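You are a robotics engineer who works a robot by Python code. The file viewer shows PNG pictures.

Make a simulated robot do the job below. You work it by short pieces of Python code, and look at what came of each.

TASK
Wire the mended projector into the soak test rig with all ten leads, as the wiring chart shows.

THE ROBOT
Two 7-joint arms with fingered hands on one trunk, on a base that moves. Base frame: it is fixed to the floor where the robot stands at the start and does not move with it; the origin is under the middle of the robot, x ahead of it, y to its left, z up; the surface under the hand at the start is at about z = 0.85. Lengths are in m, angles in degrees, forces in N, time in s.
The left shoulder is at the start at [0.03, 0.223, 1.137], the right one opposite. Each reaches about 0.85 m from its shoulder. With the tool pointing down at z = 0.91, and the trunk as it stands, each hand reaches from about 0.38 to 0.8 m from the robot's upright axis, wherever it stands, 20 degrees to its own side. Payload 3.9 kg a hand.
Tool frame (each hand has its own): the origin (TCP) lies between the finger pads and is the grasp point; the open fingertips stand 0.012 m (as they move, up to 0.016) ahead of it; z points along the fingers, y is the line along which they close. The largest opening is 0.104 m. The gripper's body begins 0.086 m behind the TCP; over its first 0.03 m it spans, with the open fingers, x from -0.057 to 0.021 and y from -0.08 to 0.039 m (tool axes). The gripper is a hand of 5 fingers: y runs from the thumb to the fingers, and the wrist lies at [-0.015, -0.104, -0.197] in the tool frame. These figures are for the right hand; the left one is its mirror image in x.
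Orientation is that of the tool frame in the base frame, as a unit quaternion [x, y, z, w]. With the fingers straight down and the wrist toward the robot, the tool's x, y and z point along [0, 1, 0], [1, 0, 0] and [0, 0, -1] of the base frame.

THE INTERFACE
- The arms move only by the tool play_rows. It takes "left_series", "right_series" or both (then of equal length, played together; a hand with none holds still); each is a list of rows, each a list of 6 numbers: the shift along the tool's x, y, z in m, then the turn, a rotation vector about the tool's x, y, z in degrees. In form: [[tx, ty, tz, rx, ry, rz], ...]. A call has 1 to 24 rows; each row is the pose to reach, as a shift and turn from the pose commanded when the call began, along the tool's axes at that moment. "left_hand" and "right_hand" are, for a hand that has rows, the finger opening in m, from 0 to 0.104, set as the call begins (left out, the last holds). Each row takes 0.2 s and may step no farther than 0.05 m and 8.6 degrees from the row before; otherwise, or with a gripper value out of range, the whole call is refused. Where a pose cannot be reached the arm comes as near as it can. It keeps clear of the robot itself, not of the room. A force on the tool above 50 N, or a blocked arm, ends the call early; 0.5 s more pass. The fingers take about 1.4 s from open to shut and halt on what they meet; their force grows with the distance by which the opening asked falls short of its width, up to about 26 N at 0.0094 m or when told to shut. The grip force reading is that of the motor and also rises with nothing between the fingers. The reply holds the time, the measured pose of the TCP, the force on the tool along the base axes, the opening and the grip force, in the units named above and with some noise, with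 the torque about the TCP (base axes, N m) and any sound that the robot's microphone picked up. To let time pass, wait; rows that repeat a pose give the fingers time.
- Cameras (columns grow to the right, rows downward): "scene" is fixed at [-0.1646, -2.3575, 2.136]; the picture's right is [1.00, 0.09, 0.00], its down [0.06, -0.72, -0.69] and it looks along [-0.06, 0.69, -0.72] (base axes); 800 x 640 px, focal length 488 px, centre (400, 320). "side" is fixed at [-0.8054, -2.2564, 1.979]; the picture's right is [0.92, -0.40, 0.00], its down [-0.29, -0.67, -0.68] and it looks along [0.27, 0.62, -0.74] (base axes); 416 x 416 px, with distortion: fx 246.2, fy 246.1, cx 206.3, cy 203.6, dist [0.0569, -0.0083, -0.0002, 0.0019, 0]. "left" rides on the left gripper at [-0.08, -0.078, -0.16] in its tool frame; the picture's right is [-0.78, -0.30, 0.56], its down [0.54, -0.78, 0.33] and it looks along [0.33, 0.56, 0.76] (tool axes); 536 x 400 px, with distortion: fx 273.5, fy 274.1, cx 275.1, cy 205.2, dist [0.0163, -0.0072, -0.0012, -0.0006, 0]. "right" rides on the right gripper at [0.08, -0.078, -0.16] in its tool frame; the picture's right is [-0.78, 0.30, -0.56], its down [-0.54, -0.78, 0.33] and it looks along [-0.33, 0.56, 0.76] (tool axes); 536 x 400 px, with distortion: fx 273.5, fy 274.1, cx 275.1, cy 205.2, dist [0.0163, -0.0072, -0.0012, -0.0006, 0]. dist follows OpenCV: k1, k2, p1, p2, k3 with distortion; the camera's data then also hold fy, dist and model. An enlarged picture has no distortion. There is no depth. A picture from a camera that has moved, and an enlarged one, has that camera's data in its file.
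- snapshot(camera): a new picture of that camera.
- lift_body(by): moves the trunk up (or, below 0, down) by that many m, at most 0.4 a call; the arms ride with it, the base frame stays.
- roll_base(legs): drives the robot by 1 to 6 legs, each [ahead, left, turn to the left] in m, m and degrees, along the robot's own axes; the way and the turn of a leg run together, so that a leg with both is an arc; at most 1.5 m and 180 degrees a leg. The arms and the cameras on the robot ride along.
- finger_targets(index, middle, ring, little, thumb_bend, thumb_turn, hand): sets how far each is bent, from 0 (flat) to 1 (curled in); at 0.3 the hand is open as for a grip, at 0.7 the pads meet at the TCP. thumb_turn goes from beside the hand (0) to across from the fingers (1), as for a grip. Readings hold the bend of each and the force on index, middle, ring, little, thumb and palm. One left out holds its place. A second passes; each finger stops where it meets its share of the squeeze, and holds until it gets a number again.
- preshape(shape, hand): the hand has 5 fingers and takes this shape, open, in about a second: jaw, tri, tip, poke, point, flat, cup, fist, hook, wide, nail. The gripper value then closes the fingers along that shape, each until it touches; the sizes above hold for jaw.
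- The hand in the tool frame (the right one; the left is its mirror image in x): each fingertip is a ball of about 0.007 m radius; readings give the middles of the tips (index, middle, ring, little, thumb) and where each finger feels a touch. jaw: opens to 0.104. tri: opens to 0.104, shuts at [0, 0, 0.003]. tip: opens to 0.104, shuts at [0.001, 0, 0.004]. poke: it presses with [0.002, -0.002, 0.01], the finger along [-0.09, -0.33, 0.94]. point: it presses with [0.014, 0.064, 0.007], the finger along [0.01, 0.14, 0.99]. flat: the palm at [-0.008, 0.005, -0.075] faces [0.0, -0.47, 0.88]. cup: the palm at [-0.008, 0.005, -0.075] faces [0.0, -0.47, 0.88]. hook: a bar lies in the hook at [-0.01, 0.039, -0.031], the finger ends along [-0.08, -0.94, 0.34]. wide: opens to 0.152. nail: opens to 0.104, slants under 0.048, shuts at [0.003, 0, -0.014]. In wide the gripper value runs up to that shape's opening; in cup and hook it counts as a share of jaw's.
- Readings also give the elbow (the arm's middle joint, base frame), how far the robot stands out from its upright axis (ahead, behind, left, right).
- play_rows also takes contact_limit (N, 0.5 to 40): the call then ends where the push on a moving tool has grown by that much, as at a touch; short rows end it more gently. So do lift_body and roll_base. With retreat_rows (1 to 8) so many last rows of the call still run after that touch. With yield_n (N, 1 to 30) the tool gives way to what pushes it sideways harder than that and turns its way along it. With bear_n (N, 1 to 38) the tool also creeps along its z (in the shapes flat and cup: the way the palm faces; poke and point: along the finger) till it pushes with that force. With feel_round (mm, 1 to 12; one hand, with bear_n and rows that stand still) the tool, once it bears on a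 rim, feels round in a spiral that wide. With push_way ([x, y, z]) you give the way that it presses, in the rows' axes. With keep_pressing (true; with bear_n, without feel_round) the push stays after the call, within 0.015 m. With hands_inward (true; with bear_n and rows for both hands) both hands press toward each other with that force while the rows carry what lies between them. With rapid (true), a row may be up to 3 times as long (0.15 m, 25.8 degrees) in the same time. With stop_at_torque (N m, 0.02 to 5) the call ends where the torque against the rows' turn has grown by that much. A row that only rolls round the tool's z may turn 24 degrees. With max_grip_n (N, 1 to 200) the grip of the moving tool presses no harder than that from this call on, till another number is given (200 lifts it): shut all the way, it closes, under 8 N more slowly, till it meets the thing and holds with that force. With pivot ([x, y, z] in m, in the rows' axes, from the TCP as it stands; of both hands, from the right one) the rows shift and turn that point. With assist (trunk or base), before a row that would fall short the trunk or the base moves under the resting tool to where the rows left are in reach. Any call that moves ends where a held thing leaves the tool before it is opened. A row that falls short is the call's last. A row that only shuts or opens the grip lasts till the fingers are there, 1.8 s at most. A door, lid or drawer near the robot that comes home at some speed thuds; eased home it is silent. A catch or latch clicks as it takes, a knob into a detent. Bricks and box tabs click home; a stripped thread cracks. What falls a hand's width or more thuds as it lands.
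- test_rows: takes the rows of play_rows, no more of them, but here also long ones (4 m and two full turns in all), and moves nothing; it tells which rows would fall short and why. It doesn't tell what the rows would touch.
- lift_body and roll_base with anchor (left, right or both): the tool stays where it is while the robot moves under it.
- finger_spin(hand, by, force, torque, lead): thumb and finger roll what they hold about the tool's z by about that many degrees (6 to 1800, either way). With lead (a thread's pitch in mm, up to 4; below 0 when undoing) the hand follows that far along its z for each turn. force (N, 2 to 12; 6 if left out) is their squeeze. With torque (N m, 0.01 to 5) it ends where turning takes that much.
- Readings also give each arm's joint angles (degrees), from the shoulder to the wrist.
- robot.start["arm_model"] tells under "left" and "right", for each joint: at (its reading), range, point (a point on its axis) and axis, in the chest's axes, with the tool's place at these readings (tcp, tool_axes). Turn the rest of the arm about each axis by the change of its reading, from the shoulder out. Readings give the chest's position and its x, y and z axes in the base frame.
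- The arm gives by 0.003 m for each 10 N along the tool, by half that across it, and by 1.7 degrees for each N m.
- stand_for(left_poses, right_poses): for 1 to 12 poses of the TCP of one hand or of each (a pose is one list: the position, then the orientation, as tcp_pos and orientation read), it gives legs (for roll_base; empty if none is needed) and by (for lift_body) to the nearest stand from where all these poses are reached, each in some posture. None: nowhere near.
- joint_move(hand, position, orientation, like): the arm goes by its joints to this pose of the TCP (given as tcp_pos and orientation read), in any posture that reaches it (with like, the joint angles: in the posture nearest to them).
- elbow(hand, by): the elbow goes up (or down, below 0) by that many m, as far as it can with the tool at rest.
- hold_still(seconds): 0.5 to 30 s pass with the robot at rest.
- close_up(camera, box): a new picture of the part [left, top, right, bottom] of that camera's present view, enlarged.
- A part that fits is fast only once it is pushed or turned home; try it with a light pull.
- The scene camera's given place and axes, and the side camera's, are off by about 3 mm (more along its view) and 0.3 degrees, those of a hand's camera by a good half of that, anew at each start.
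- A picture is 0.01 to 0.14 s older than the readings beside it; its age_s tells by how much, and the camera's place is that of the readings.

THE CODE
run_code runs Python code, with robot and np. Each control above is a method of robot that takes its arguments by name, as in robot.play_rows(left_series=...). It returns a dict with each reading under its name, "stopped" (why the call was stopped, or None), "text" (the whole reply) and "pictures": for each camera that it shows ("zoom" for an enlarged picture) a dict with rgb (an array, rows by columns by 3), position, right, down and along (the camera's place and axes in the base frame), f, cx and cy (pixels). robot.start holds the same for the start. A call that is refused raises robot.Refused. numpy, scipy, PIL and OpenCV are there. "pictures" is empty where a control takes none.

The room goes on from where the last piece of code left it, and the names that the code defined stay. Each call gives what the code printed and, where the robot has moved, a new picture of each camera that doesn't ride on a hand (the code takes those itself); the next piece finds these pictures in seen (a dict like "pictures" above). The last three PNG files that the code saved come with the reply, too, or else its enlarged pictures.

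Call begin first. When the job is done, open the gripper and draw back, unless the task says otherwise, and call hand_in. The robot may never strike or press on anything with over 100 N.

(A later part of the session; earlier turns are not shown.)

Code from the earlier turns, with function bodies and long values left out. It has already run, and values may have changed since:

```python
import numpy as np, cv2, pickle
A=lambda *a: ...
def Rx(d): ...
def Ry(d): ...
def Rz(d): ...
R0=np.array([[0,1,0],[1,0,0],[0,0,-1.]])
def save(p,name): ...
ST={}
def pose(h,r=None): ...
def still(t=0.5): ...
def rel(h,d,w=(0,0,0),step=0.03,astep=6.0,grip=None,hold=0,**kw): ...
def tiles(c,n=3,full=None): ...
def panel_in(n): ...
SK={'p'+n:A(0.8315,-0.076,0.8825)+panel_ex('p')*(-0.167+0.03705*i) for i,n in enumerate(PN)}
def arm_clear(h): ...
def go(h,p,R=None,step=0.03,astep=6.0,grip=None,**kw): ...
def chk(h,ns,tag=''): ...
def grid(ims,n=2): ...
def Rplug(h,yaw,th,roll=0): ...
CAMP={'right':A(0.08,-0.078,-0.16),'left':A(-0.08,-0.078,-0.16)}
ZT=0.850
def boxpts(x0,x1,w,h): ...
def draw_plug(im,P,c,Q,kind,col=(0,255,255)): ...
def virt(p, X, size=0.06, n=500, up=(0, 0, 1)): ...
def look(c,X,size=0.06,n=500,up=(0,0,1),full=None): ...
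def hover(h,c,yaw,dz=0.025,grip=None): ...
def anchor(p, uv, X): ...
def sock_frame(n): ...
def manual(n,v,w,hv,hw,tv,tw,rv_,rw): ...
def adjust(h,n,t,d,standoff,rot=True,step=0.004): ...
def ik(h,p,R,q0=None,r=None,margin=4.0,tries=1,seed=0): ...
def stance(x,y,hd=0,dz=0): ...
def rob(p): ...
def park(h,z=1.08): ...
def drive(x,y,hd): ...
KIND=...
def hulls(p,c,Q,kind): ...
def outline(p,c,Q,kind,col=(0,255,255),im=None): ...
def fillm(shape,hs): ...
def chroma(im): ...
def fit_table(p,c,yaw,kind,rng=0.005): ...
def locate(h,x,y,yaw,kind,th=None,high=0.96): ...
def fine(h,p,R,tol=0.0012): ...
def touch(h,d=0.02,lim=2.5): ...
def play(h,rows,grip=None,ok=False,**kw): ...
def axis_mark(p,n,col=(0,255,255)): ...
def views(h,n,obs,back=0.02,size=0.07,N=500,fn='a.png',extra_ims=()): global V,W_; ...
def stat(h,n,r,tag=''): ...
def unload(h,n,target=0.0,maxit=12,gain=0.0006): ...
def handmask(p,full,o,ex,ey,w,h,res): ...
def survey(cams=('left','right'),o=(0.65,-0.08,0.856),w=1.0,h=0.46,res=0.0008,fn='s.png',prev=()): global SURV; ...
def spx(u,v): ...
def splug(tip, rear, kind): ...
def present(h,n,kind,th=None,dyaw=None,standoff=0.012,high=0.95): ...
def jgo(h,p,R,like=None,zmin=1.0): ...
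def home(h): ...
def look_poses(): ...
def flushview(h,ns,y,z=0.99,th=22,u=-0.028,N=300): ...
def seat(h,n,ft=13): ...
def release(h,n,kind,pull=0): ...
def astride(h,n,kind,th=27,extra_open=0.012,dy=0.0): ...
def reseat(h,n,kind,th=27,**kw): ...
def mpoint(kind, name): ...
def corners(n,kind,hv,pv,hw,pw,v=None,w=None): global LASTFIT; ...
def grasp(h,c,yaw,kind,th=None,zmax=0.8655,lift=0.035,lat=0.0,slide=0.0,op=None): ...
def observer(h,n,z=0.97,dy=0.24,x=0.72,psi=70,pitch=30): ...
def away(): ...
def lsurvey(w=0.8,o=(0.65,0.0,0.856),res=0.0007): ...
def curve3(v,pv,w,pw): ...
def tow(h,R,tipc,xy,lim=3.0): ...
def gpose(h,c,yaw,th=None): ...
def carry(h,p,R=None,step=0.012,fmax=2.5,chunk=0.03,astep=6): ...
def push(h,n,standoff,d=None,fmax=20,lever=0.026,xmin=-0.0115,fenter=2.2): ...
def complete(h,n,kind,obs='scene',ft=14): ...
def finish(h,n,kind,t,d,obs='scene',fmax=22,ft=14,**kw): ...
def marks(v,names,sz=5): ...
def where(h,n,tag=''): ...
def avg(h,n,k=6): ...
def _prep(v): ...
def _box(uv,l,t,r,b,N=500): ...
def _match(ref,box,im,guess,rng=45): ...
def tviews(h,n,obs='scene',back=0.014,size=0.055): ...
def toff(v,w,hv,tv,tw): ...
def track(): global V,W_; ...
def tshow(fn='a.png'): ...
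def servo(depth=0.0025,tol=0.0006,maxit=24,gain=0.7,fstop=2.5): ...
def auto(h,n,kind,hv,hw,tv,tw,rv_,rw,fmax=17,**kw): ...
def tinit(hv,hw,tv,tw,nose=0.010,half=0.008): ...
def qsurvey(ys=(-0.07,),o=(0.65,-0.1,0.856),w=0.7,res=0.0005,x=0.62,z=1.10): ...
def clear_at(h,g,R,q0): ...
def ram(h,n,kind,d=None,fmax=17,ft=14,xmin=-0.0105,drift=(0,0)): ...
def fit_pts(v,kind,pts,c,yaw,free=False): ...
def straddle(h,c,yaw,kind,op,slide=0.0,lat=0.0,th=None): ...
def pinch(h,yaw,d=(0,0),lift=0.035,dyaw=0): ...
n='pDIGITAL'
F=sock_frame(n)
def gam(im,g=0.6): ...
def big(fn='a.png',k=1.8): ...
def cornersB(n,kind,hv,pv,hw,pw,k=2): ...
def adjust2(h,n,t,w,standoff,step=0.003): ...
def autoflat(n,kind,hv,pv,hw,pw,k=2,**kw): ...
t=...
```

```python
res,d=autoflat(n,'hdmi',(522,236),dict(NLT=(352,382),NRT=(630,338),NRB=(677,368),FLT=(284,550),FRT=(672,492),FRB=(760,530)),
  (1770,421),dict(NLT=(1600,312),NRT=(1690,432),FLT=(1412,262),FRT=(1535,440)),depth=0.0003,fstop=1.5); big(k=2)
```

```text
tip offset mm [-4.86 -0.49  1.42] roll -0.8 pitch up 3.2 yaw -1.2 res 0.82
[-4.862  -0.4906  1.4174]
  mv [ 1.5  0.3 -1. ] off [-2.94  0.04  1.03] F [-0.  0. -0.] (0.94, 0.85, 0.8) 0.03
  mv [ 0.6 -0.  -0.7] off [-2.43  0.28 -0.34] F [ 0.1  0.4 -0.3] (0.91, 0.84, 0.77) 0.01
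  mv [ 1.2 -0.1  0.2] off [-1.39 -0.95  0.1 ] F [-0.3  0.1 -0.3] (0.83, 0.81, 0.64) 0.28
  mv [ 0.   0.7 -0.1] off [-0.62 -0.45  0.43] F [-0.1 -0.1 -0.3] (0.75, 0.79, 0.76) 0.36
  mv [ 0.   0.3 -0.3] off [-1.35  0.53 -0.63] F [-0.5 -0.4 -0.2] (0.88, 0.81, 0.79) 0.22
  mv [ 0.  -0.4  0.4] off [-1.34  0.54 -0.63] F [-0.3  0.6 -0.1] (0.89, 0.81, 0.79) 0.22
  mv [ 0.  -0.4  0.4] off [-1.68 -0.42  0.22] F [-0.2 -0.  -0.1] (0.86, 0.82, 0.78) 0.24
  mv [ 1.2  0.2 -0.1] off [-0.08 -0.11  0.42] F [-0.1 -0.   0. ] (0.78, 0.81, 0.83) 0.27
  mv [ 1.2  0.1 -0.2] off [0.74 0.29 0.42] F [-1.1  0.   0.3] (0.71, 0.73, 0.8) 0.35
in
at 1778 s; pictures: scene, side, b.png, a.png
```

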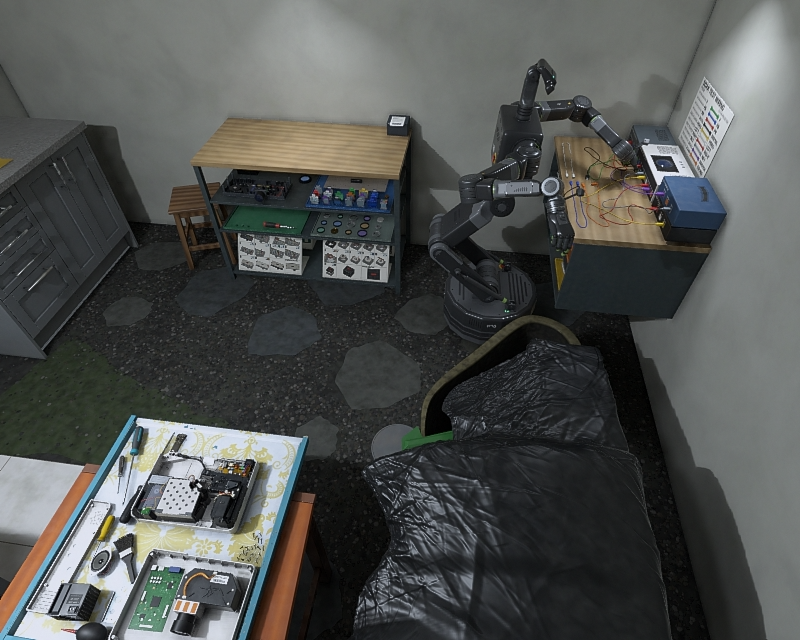

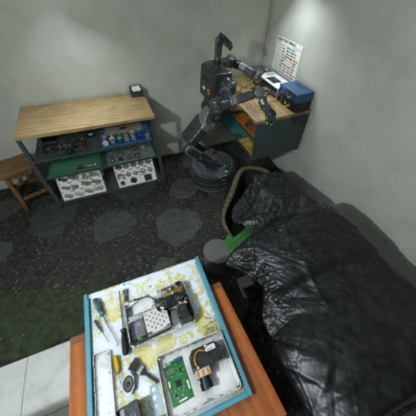

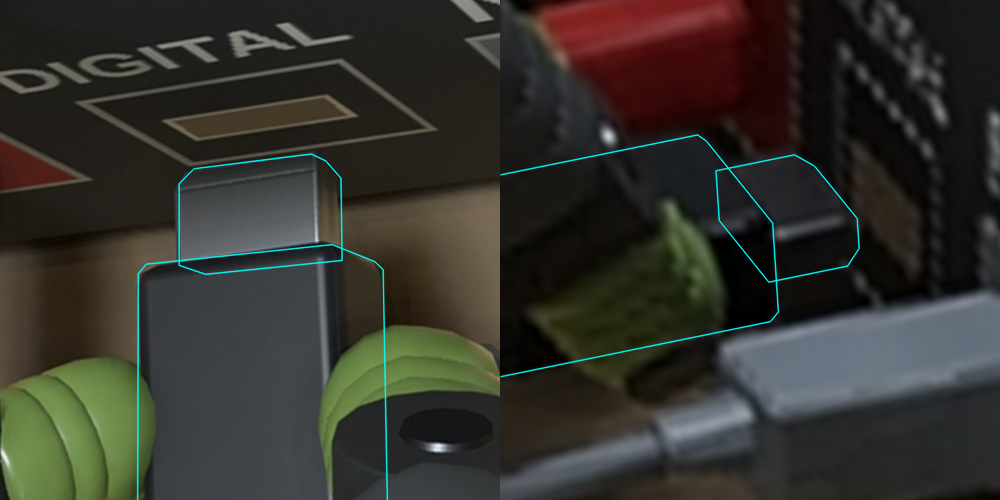

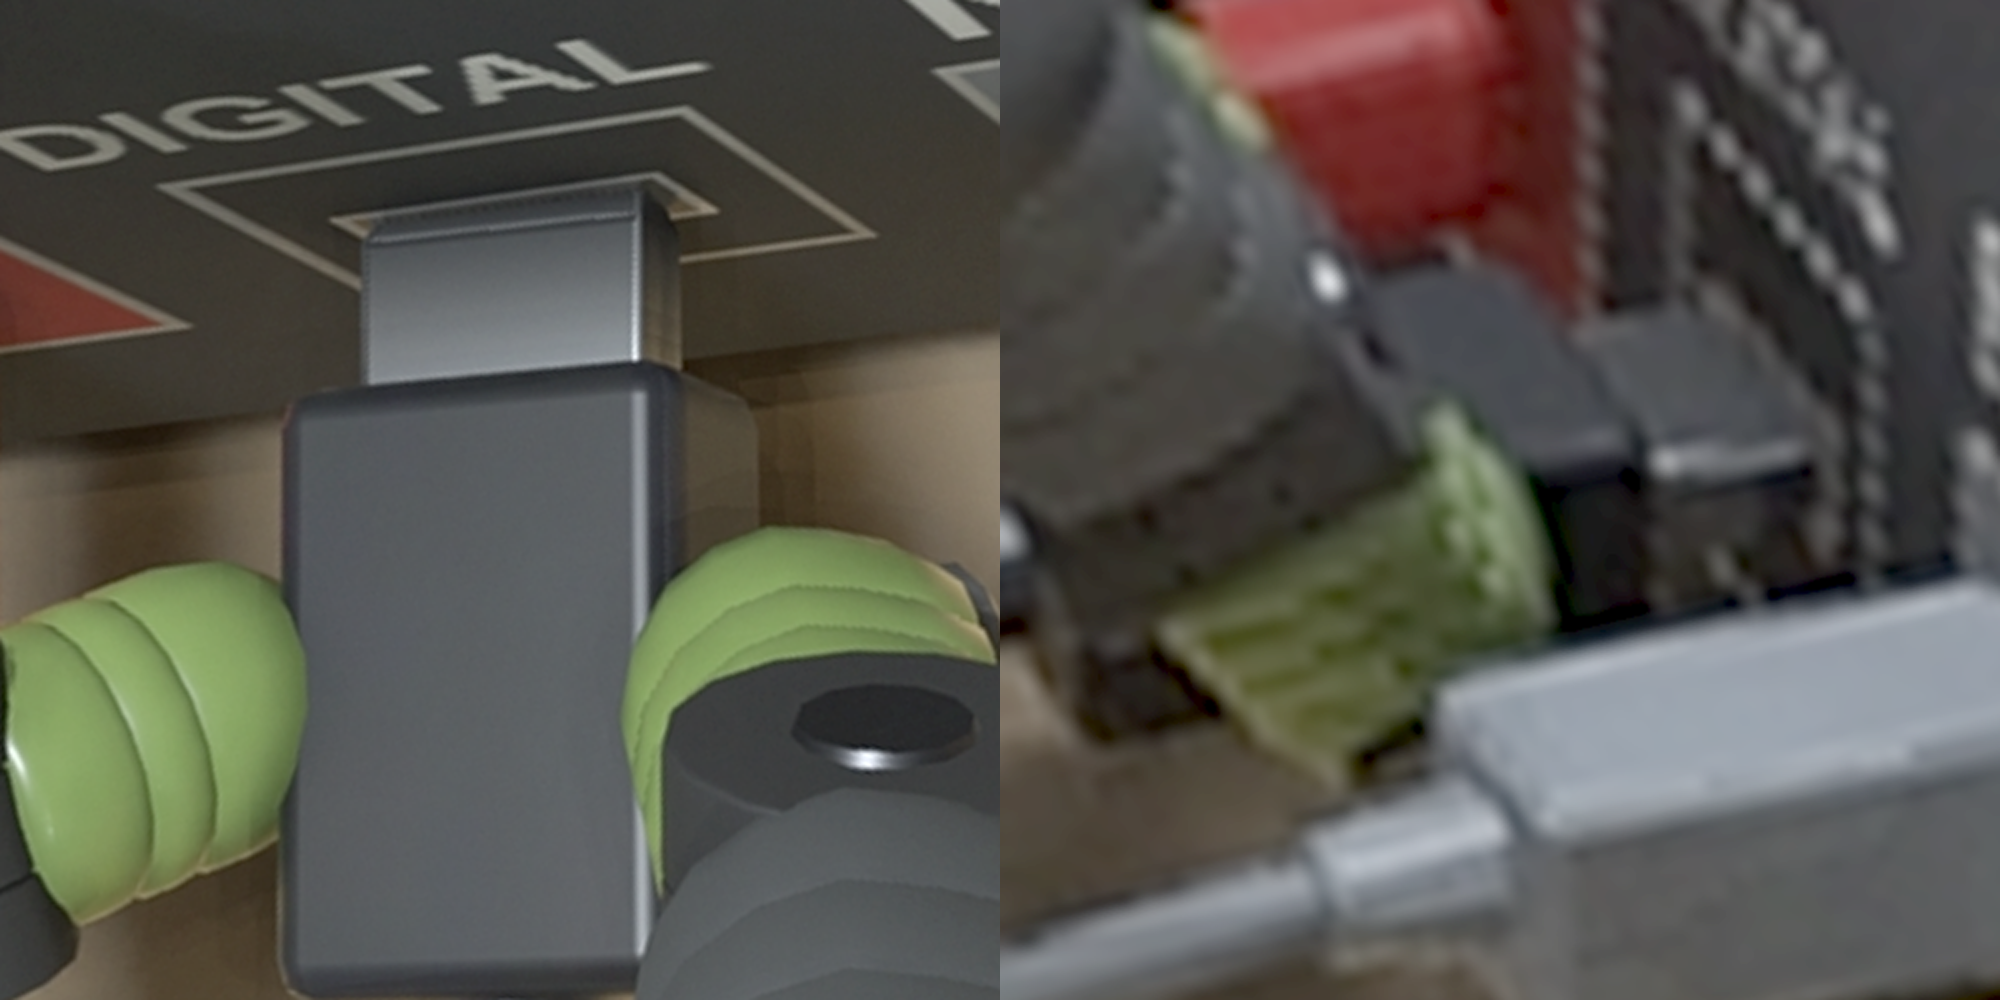

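```python
def creep(h,n,k=3,d=(0.001,0,0),fstop=4.5):
    F=sock_frame(n); ims=[]
    for i in range(k):
        r=rel(h,F@A(d),step=0.001,hold=3,ok=True); f=stat(h,n,r); print('      torque',r[h+'_torque'],'tips',r[h+'_fingertips'][0],r[h+'_fingertips'][4],'heard' in r['text'])
        ims.append(gam(look(h,SK[n]-F[:,0]*0.012,0.045,450,up=F[:,0])['rgb'],0.75))
        if f[0]<-fstop: break
    ims.append(gam(look('scene',SK[n]-F[:,0]*0.018,0.06,450)['rgb'],0.55)); save(grid(ims,4),'a.png')
creep('left',n,3,fstop=3.0)
```

```text
[-25.2  -1.4   5.2] F [-1.8 -0.4  0. ] grip 10.0 0.0163
      torque [0.01, 0.0, -0.01] tips [-0.0012, 0.0155, 0.004] [-0.0013, -0.0135, 0.0031] False
    [-23.8  -2.6   6.2] F [-2.5  0.4 -0.2] grip 23.1 0.0157
      torque [-0.02, 0.0, 0.01] tips [-0.0012, 0.0155, 0.004] [-0.0017, -0.0115, 0.0023] False
    [-23.3  -2.6   6.6] F [-2.2 -0.5  0.5] grip 22.6 0.016
      torque [-0.04, 0.02, -0.02] tips [-0.0002, 0.0153, 0.0032] [-0.001, -0.0134, 0.0029] False
at 1782 s; pictures: scene, side, a.png
```

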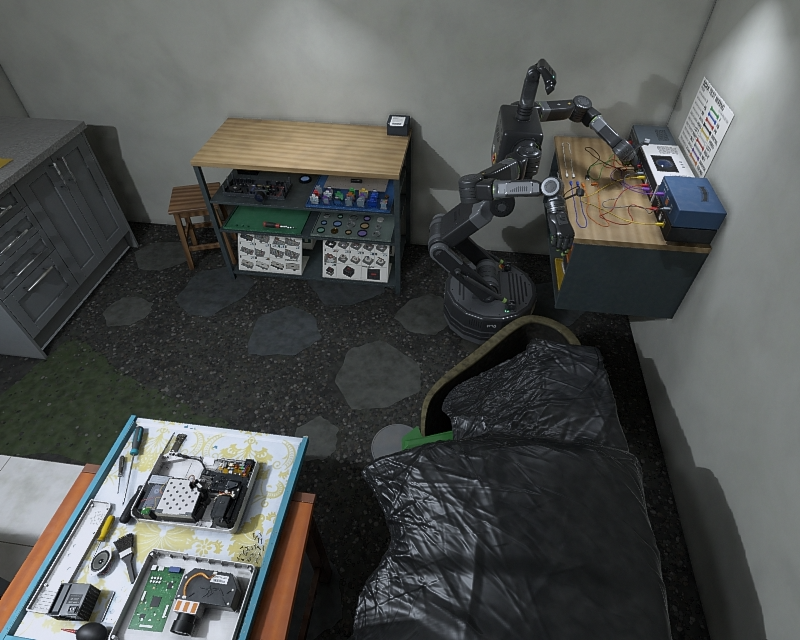

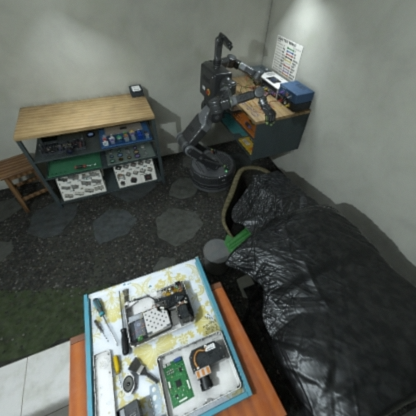

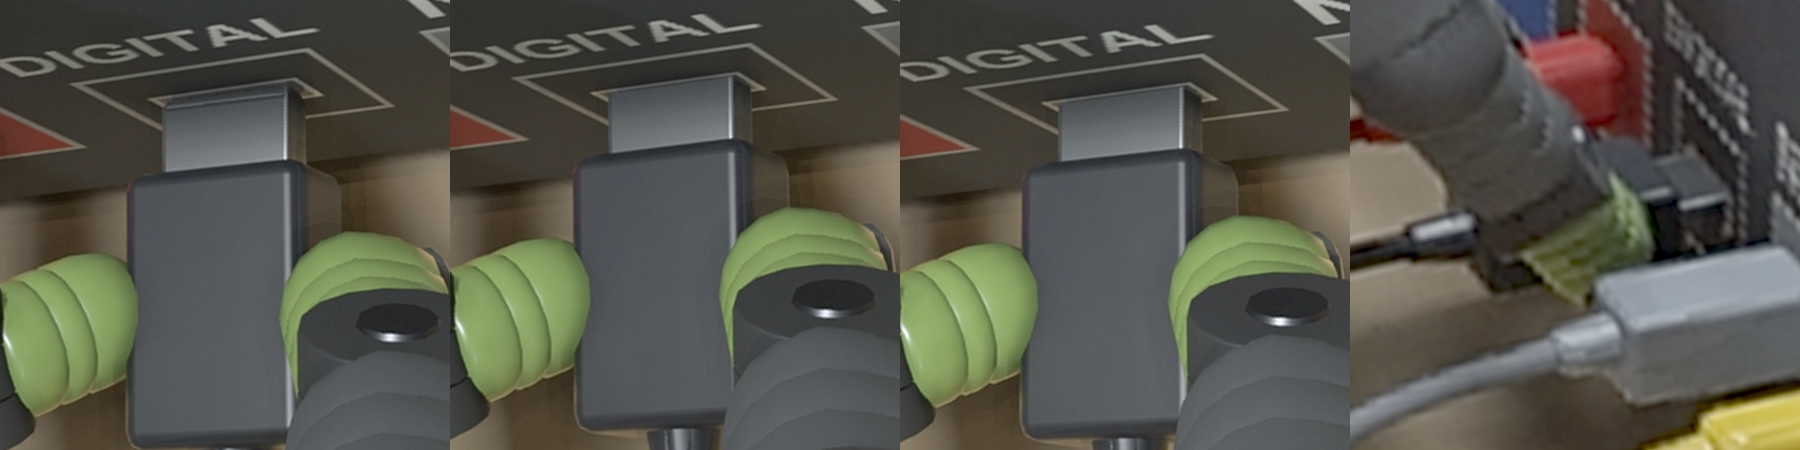

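```python
def release(h,n,kind,pull=0,extra=None):
    a=panel_in(n); extra=(0.005 if kind=='hdmi' else 0.008) if extra is None else extra
    unload(h,n,-2.0)
    play(h,[[0]*6]*4,KIND[kind][1]+extra); r=still(); print('   open',r[h+'_mean force'],r[h+'_finger forces'])
    im=look(h,SK[n]-a*0.008,0.04,400,up=a)['rgb']
    rel(h,-a*0.005+A(0,0,0.022),step=0.006); rel(h,-a*0.02+A(0,0,0.035),step=0.02); still()
    return im
ram('left',n,'hdmi',None,fmax=19)
```

```text
start [-23.4  -2.7   6.7] F [-2.6 -0.3  0. ] grip 23.1 0.0154
   push [-20.8  -1.2   6.2] F [-5.9  0.1  0.8] grip 23.6 0.0154
   push [-20.7  -0.2   7.3] F [-8.2  0.2  1. ] grip 24.0 0.0154
   push [-18.2  -0.2   8.8] F [-10.7  -0.7   2.1] grip 24.2 0.0153
  >> heard: snap
   push [-16.3  -0.4   6.1] F [-10.4  -0.7   2.3] grip 25.1 0.0162
snap True
   seated [-14.1  -1.5   6.4] F [-16.6  -2.1   2.1] grip 24.2 0.0161
   at -2.0 N: [-17.2  -1.6   6.9] [-2.8 -0.6  1. ]
   open [0.49, 2.27, 1.58] [0.0, 0.0, 0.0, 0.0, 2.6, 0.0]
at 1798 s; pictures: scene, side, a.png
```

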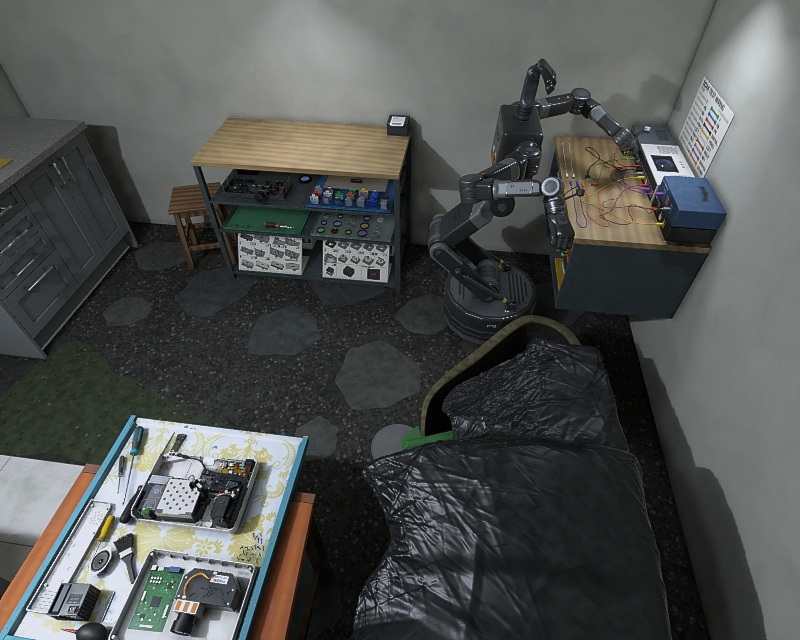

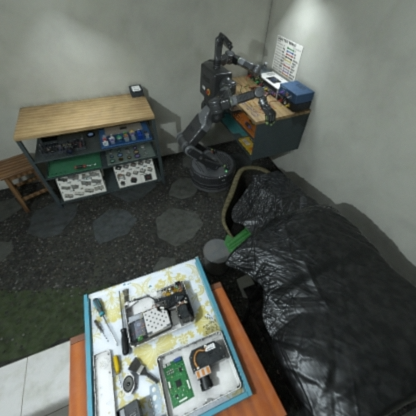

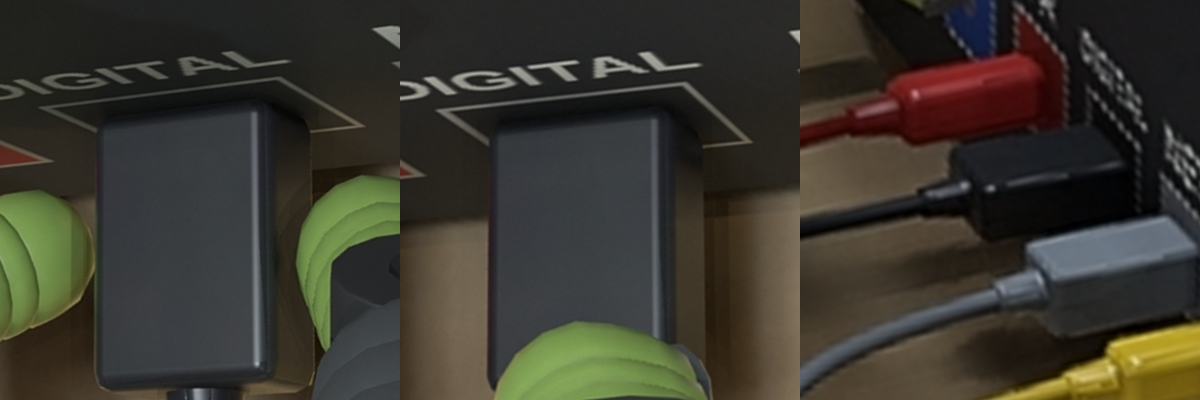

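```python
p,R=pose('left'); go('left',[0.70,p[1],1.0],Rplug('left',-20,25))
go('left',[0.58,0.10,1.10],Ry(14)@Rx(-12)@R0); still(); T1=tiles('left',3)
go('left',[0.57,-0.1,1.08],Ry(14)@Rx(-8)@R0); still()
_=survey(cams=('left',),o=(0.65,0.03,0.856),w=0.7,h=0.46,res=0.0005,prev=[T1])
```

```text
at 1809 s; pictures: scene, side, s.png
```

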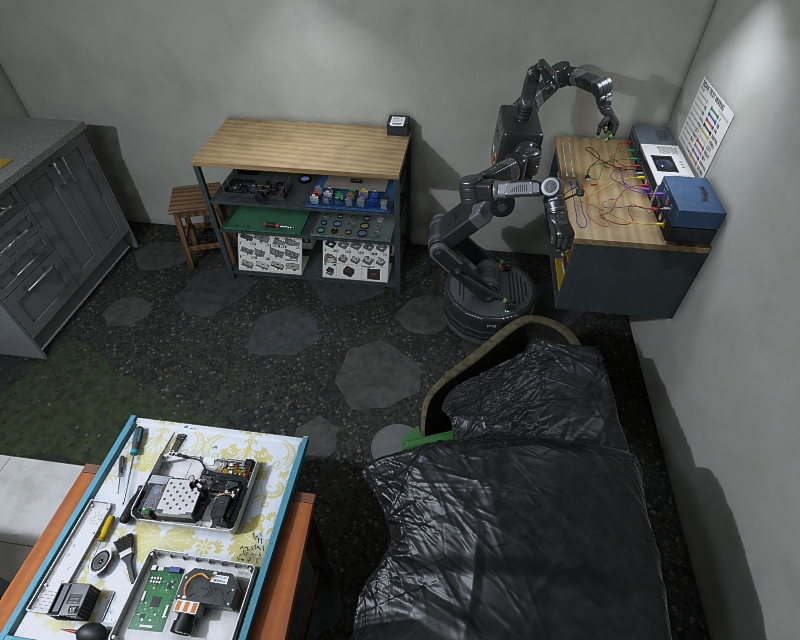

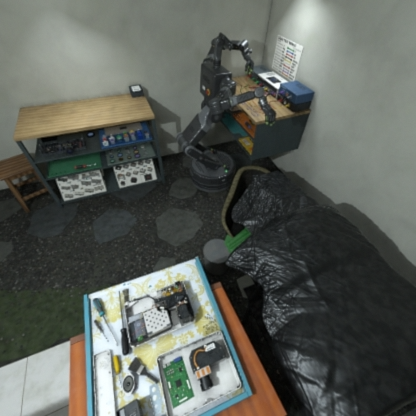

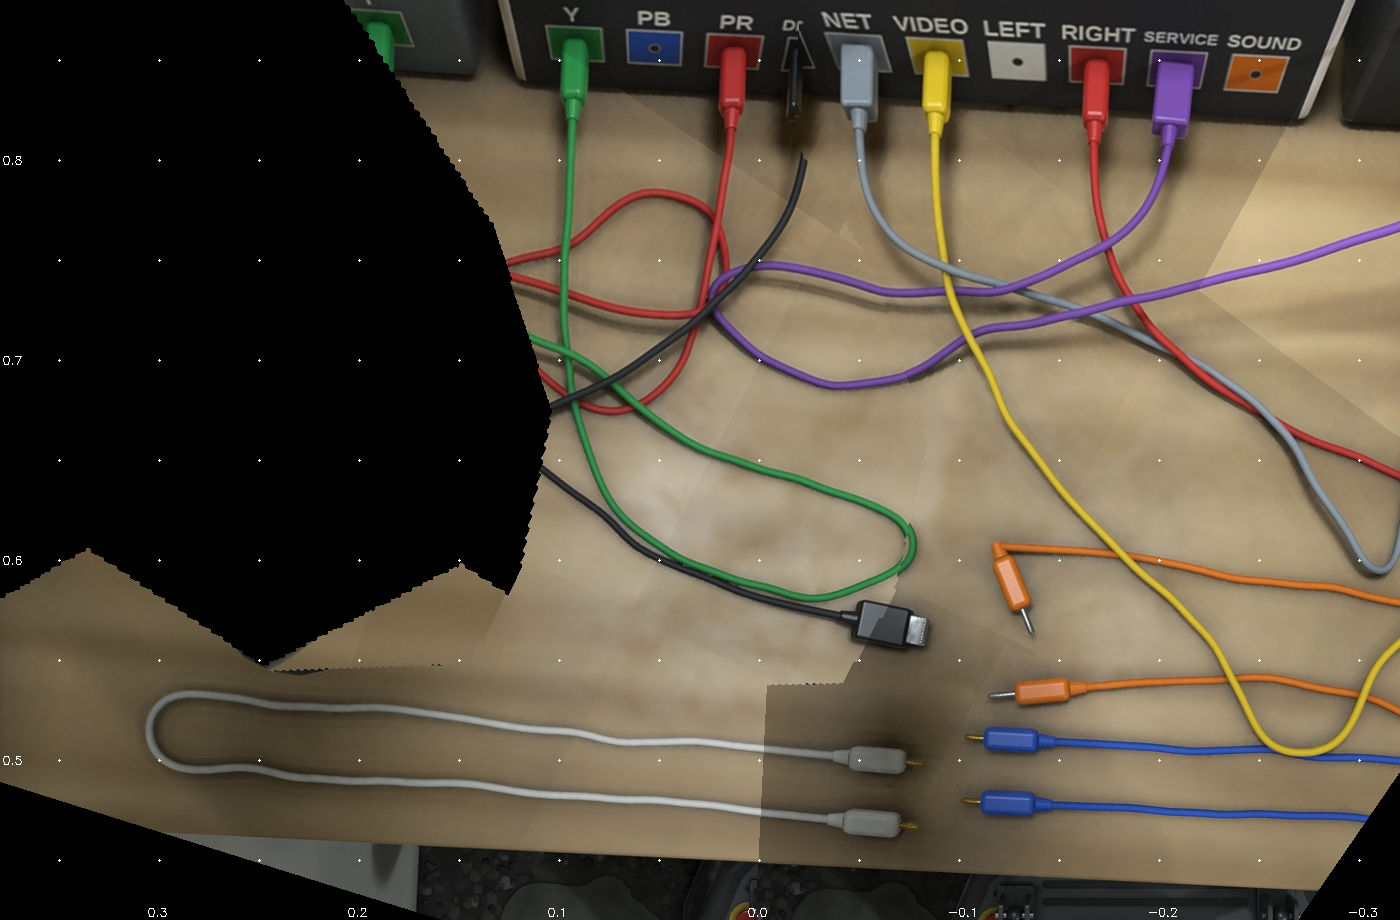

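```python
x,y,yaw=splug((928,632),(841,615),'hdmi'); print(x,y,yaw)
def hover2(h,x,y,yaw,kind,th=None,high=0.95,N=700):
    c=A(x,y,ZT+KIND[kind][2]/2); g,R=gpose(h,c,yaw,th); off=R@CAMP[h]; off=off/off[2]*0.04; op=KIND[kind][1]+0.009
    go(h,[*(g+off)[:2],high],R,grip=op); go(h,g+off,R); still()
    v=look(h,c,0.07,N,up=Rz(yaw)@A(1,0,0)); save(outline(v,c,Rz(yaw),kind),'a.png'); print(ST[h+'_joint angles'],arm_clear(h)); return c,v
go('left',[0.59,-0.05,1.0],Rplug('left',-85,22))
c,v=hover2('left',x,y,yaw,'hdmi')
```

```text
0.5680958877026234 -0.062009280580692376 -101.05641298024827
[89.4, 79.0, -103.9, 125.8, -104.5, 28.5, -129.4] {'stack': 0.465, 'proj': 0.327, 'table': 0.172, 'lwall': 0.124, 'fwall': 0.521}
at 1813 s; pictures: scene, side, a.png
```

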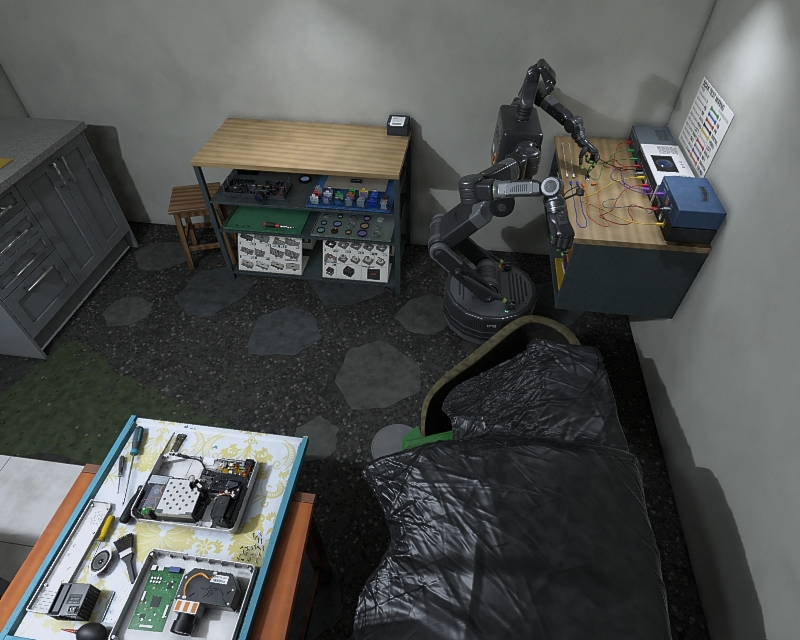

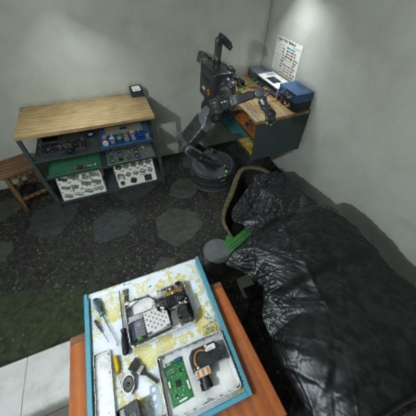

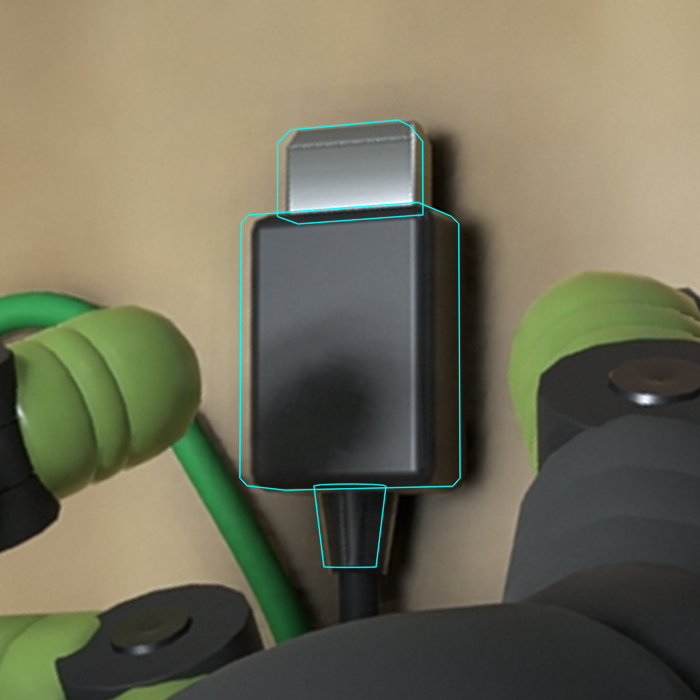

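```python
c,yaw=fit_pts(v,'hdmi',dict(FLT=(250,218),FRT=(430,208),BLT=(249,484),BRT=(430,484),FRB=(466,217),NLT=(286,148),NRT=(413,137)),c,yaw); print(c,yaw)
v=straddle('left',c,yaw,'hdmi',0.026,slide=-0.02)
```

```text
fit [-0.8793  0.4601 -0.1946] res px 4.640100199375809
[ 0.5672 -0.0615  0.8552] -101.2510503871655
touch 0.8618 True
touch 0.8635 [0.1, 0.1, 0.0, 0.0, 0.0, 0.0]
at 1823 s; pictures: scene, side, a.png
```

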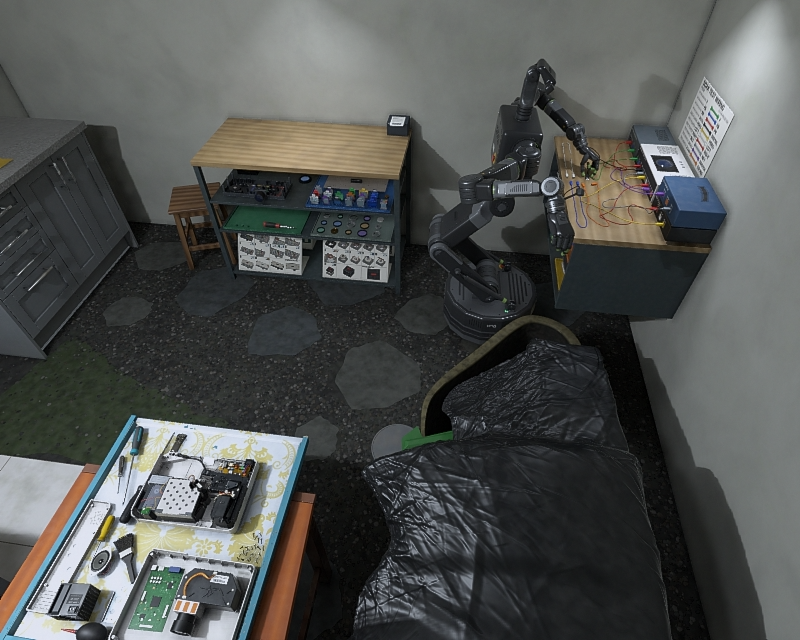

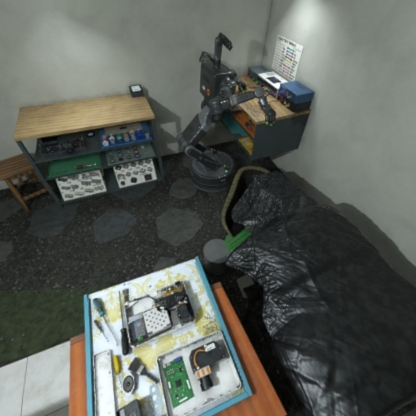

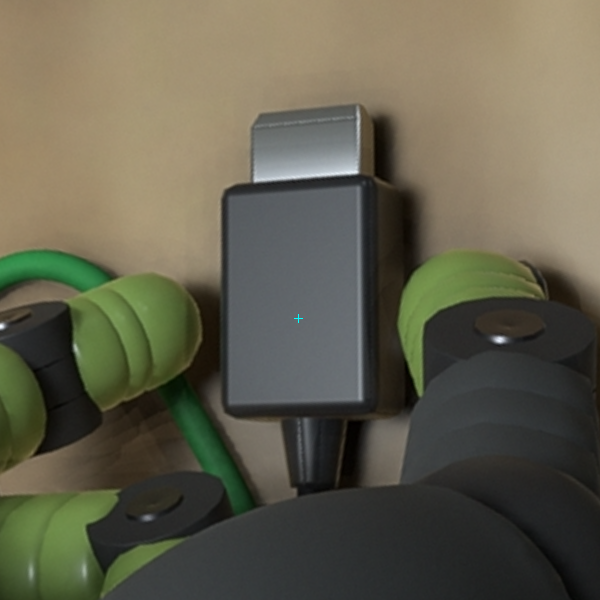

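```python
rel('left',[0,0,0.0015],step=0.002,grip=0.022,hold=3); touch('left',0.008)
pinch('left',yaw)
ok=carry('left',[0.58,-0.05,0.93],Rplug('left',-90,32))
if ok: ok=carry('left',[0.66,0.06,0.945],Rplug('left',-45,32))
if ok: ok=carry('left',[0.72,0.24,0.945],Rplug('left',-5,32))
print(ST['left_joint angles'],arm_clear('left')); save(look('scene',A(0.68,0.15,0.87),0.45,900)['rgb'],'a.png')
```

```text
z 0.8623
held gap 0.0164 ff [10.5, 0.1, 0.0, 0.0, 10.3, 0.0] None
at [ 0.581 -0.05   0.93 ] f [0.5, 0.2, -0.4] ff 10.3
at [0.659 0.06  0.944] f [-0.9, 0.8, -1.0] ff 10.3
  !! off by 0.0038 m 0.3 deg
  !! off by 0.0036 m 0.4 deg
at [0.722 0.238 0.945] f [-0.1, -1.4, 0.6] ff 10.4
[94.4, 68.4, -97.6, 97.0, -138.2, 77.2, -46.7] {'stack': 0.495, 'proj': 0.23, 'table': 0.219, 'lwall': 0.144, 'fwall': 0.4}
at 1843 s; pictures: scene, side, b.png, a.png
```

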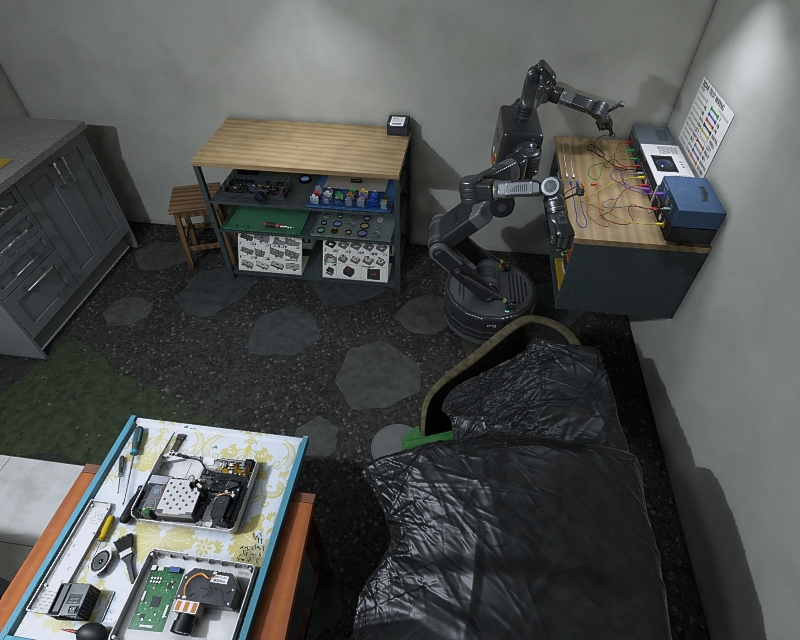

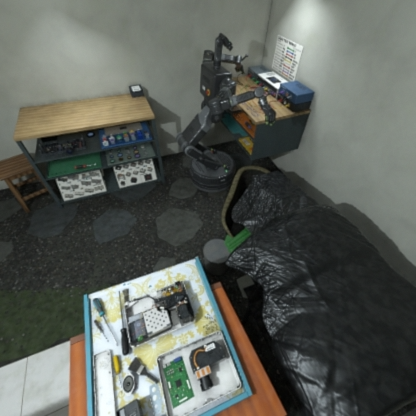

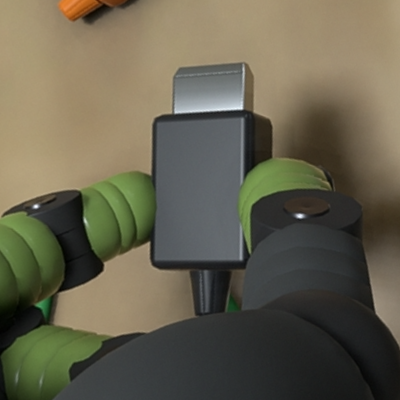

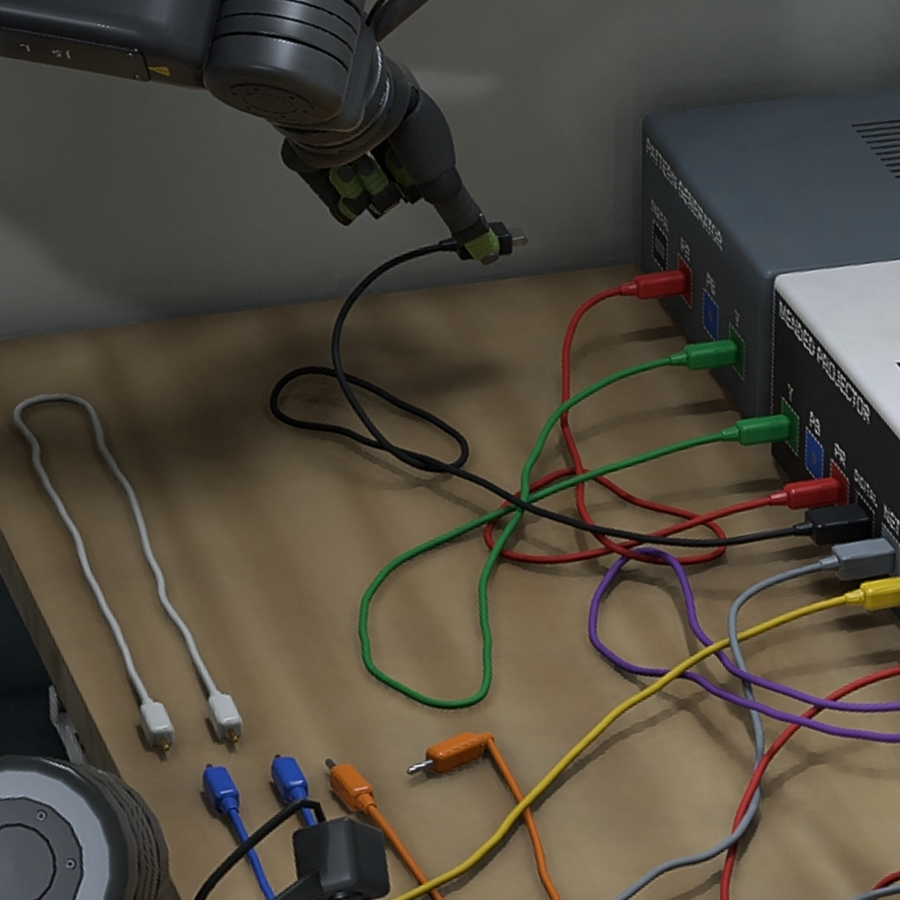

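```python
carry('left',[0.70,0.30,0.94],Rplug('left',-3,32))
drive(0.21,-0.249,0)
n='gDIGITAL'; a=panel_in(n); F=sock_frame(n)
present('left',n,'hdmi',dyaw=1,high=0.92,standoff=0.012); print(arm_clear('left')); views('left',n,'scene',0.022,0.07); big(k=2)
```

```text
at [0.701 0.301 0.941] f [0.1, 0.2, 0.0] ff 10.4
base [0.2063, -0.2526, 0.0] 
  !! off by 0.0033 m 0.4 deg
presented [87.2, 62.7, -97.2, 73.2, -137.6, 61.5, -52.3] 9.7 0.0165
{'stack': 0.526, 'proj': 0.12, 'table': 0.166, 'lwall': 0.16, 'fwall': 0.303}
at 1853 s; pictures: scene, side, a.png
```

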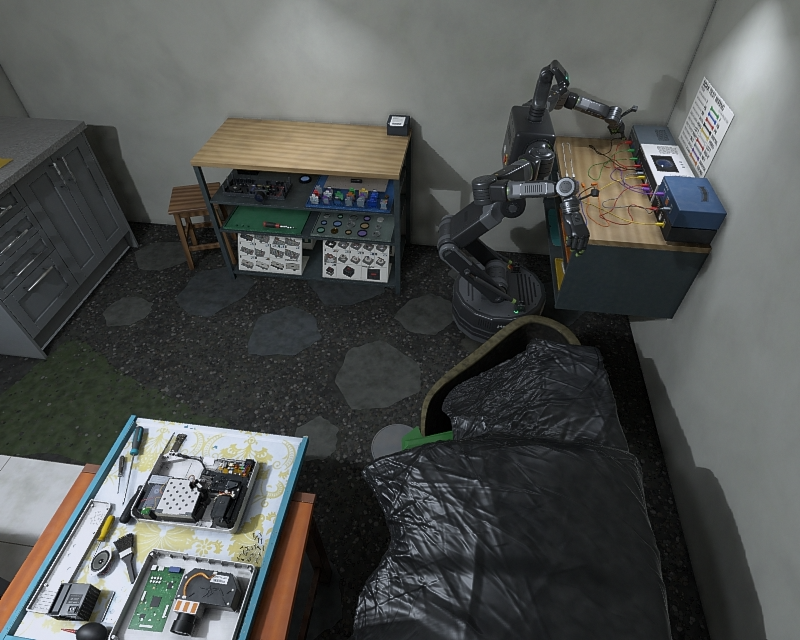

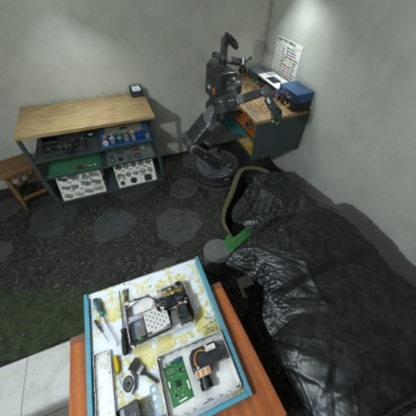

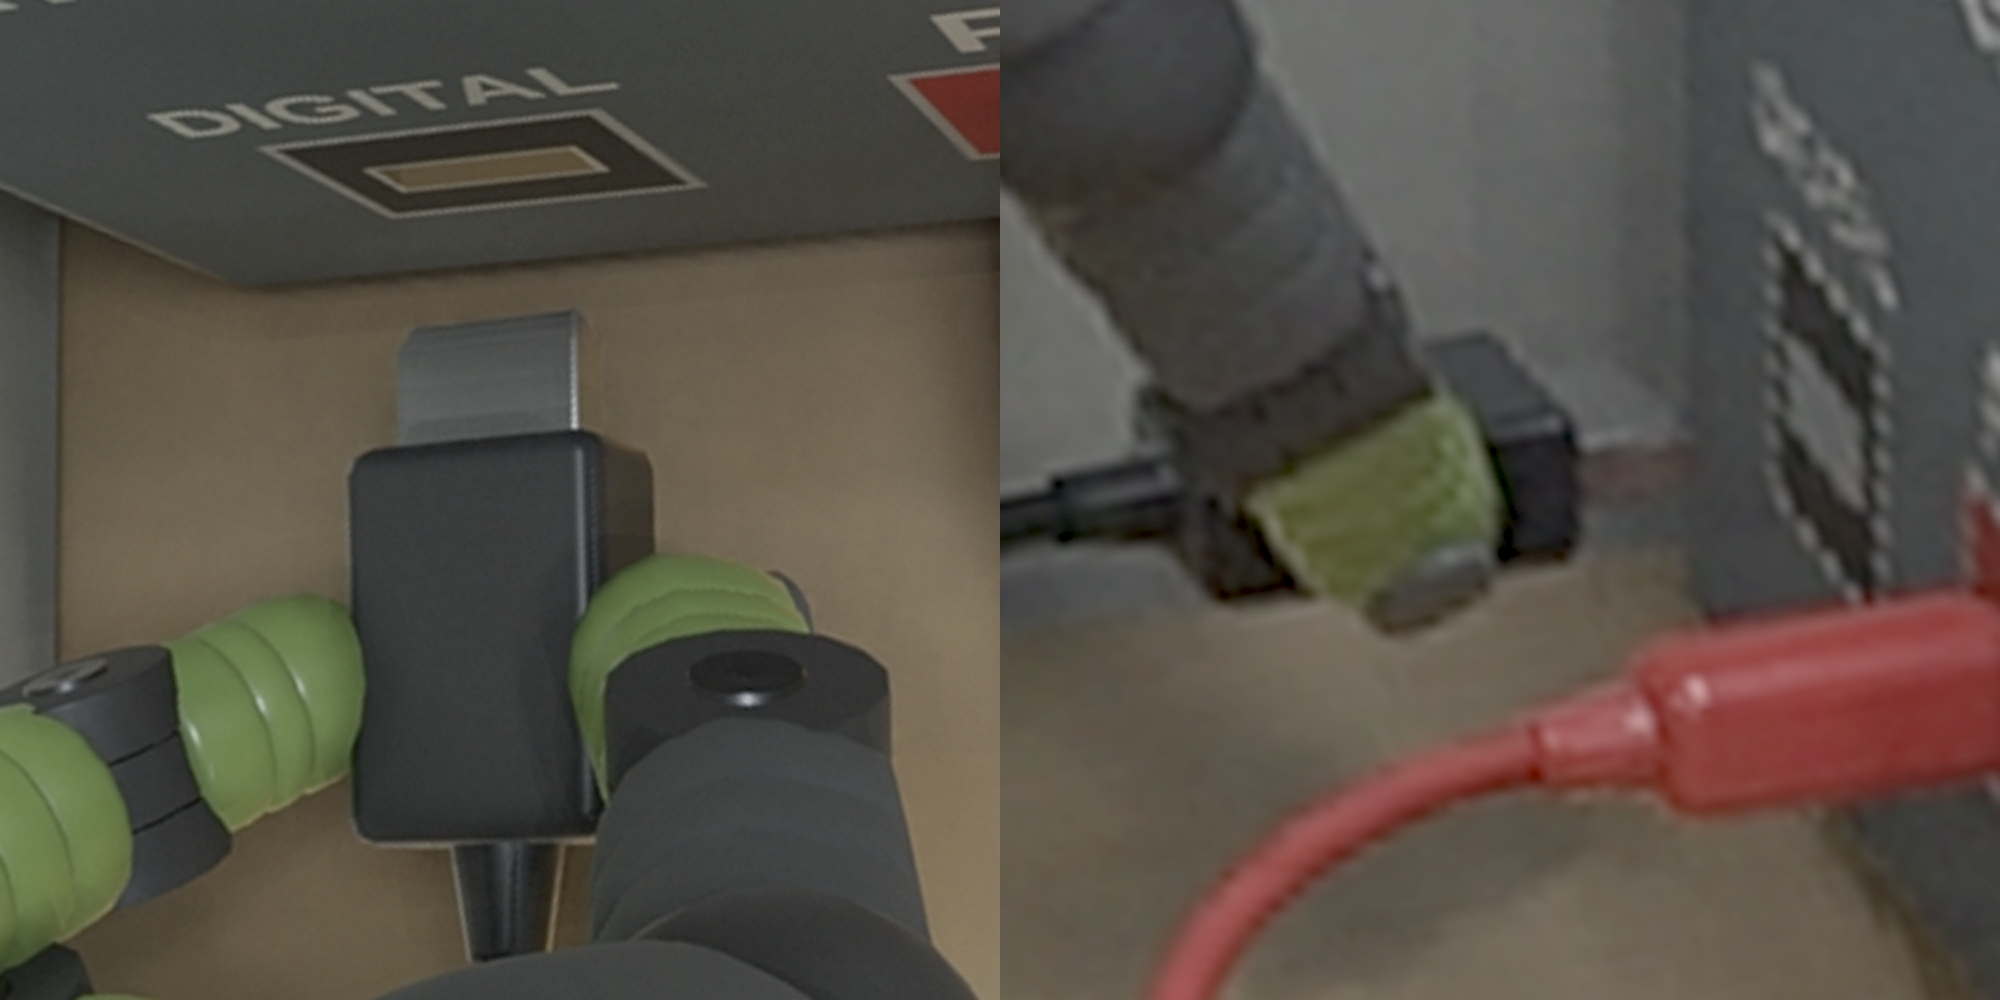

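```python
t,d,roll=cornersB(n,'hdmi',(487,170),dict(NLT=(398,352),NRT=(575,338),FLT=(352,458),FRT=(596,434),FRB=(652,458),BLT=(355,836),BRT=(598,833)),
  (1825,420),dict(FLT=(1485,335),FRT=(1572,430),FRB=(1577,556),BRB=(1222,602),NRT=(1675,440),boot=(1055,510)))
save(grid(LASTFIT),'b.png')
dl=F.T@d; w=A(-roll*0.7,np.degrees(np.arcsin(dl[2]))-2.0,-np.degrees(np.arctan2(dl[1],dl[0]))*0.7); print(w)
adjust2('left',n,t,np.clip(w,-5,5),0.005); tviews('left',n,back=0.012,size=0.05); big(k=2)
```

```text
tip offset mm [-11.89  -1.42   0.92] roll -3.9 pitch up -0.2 yaw 0.5 res 1.03
[ 2.7268 -2.2121 -0.3406]
at 1854 s; pictures: scene, side, b.png, a.png
```

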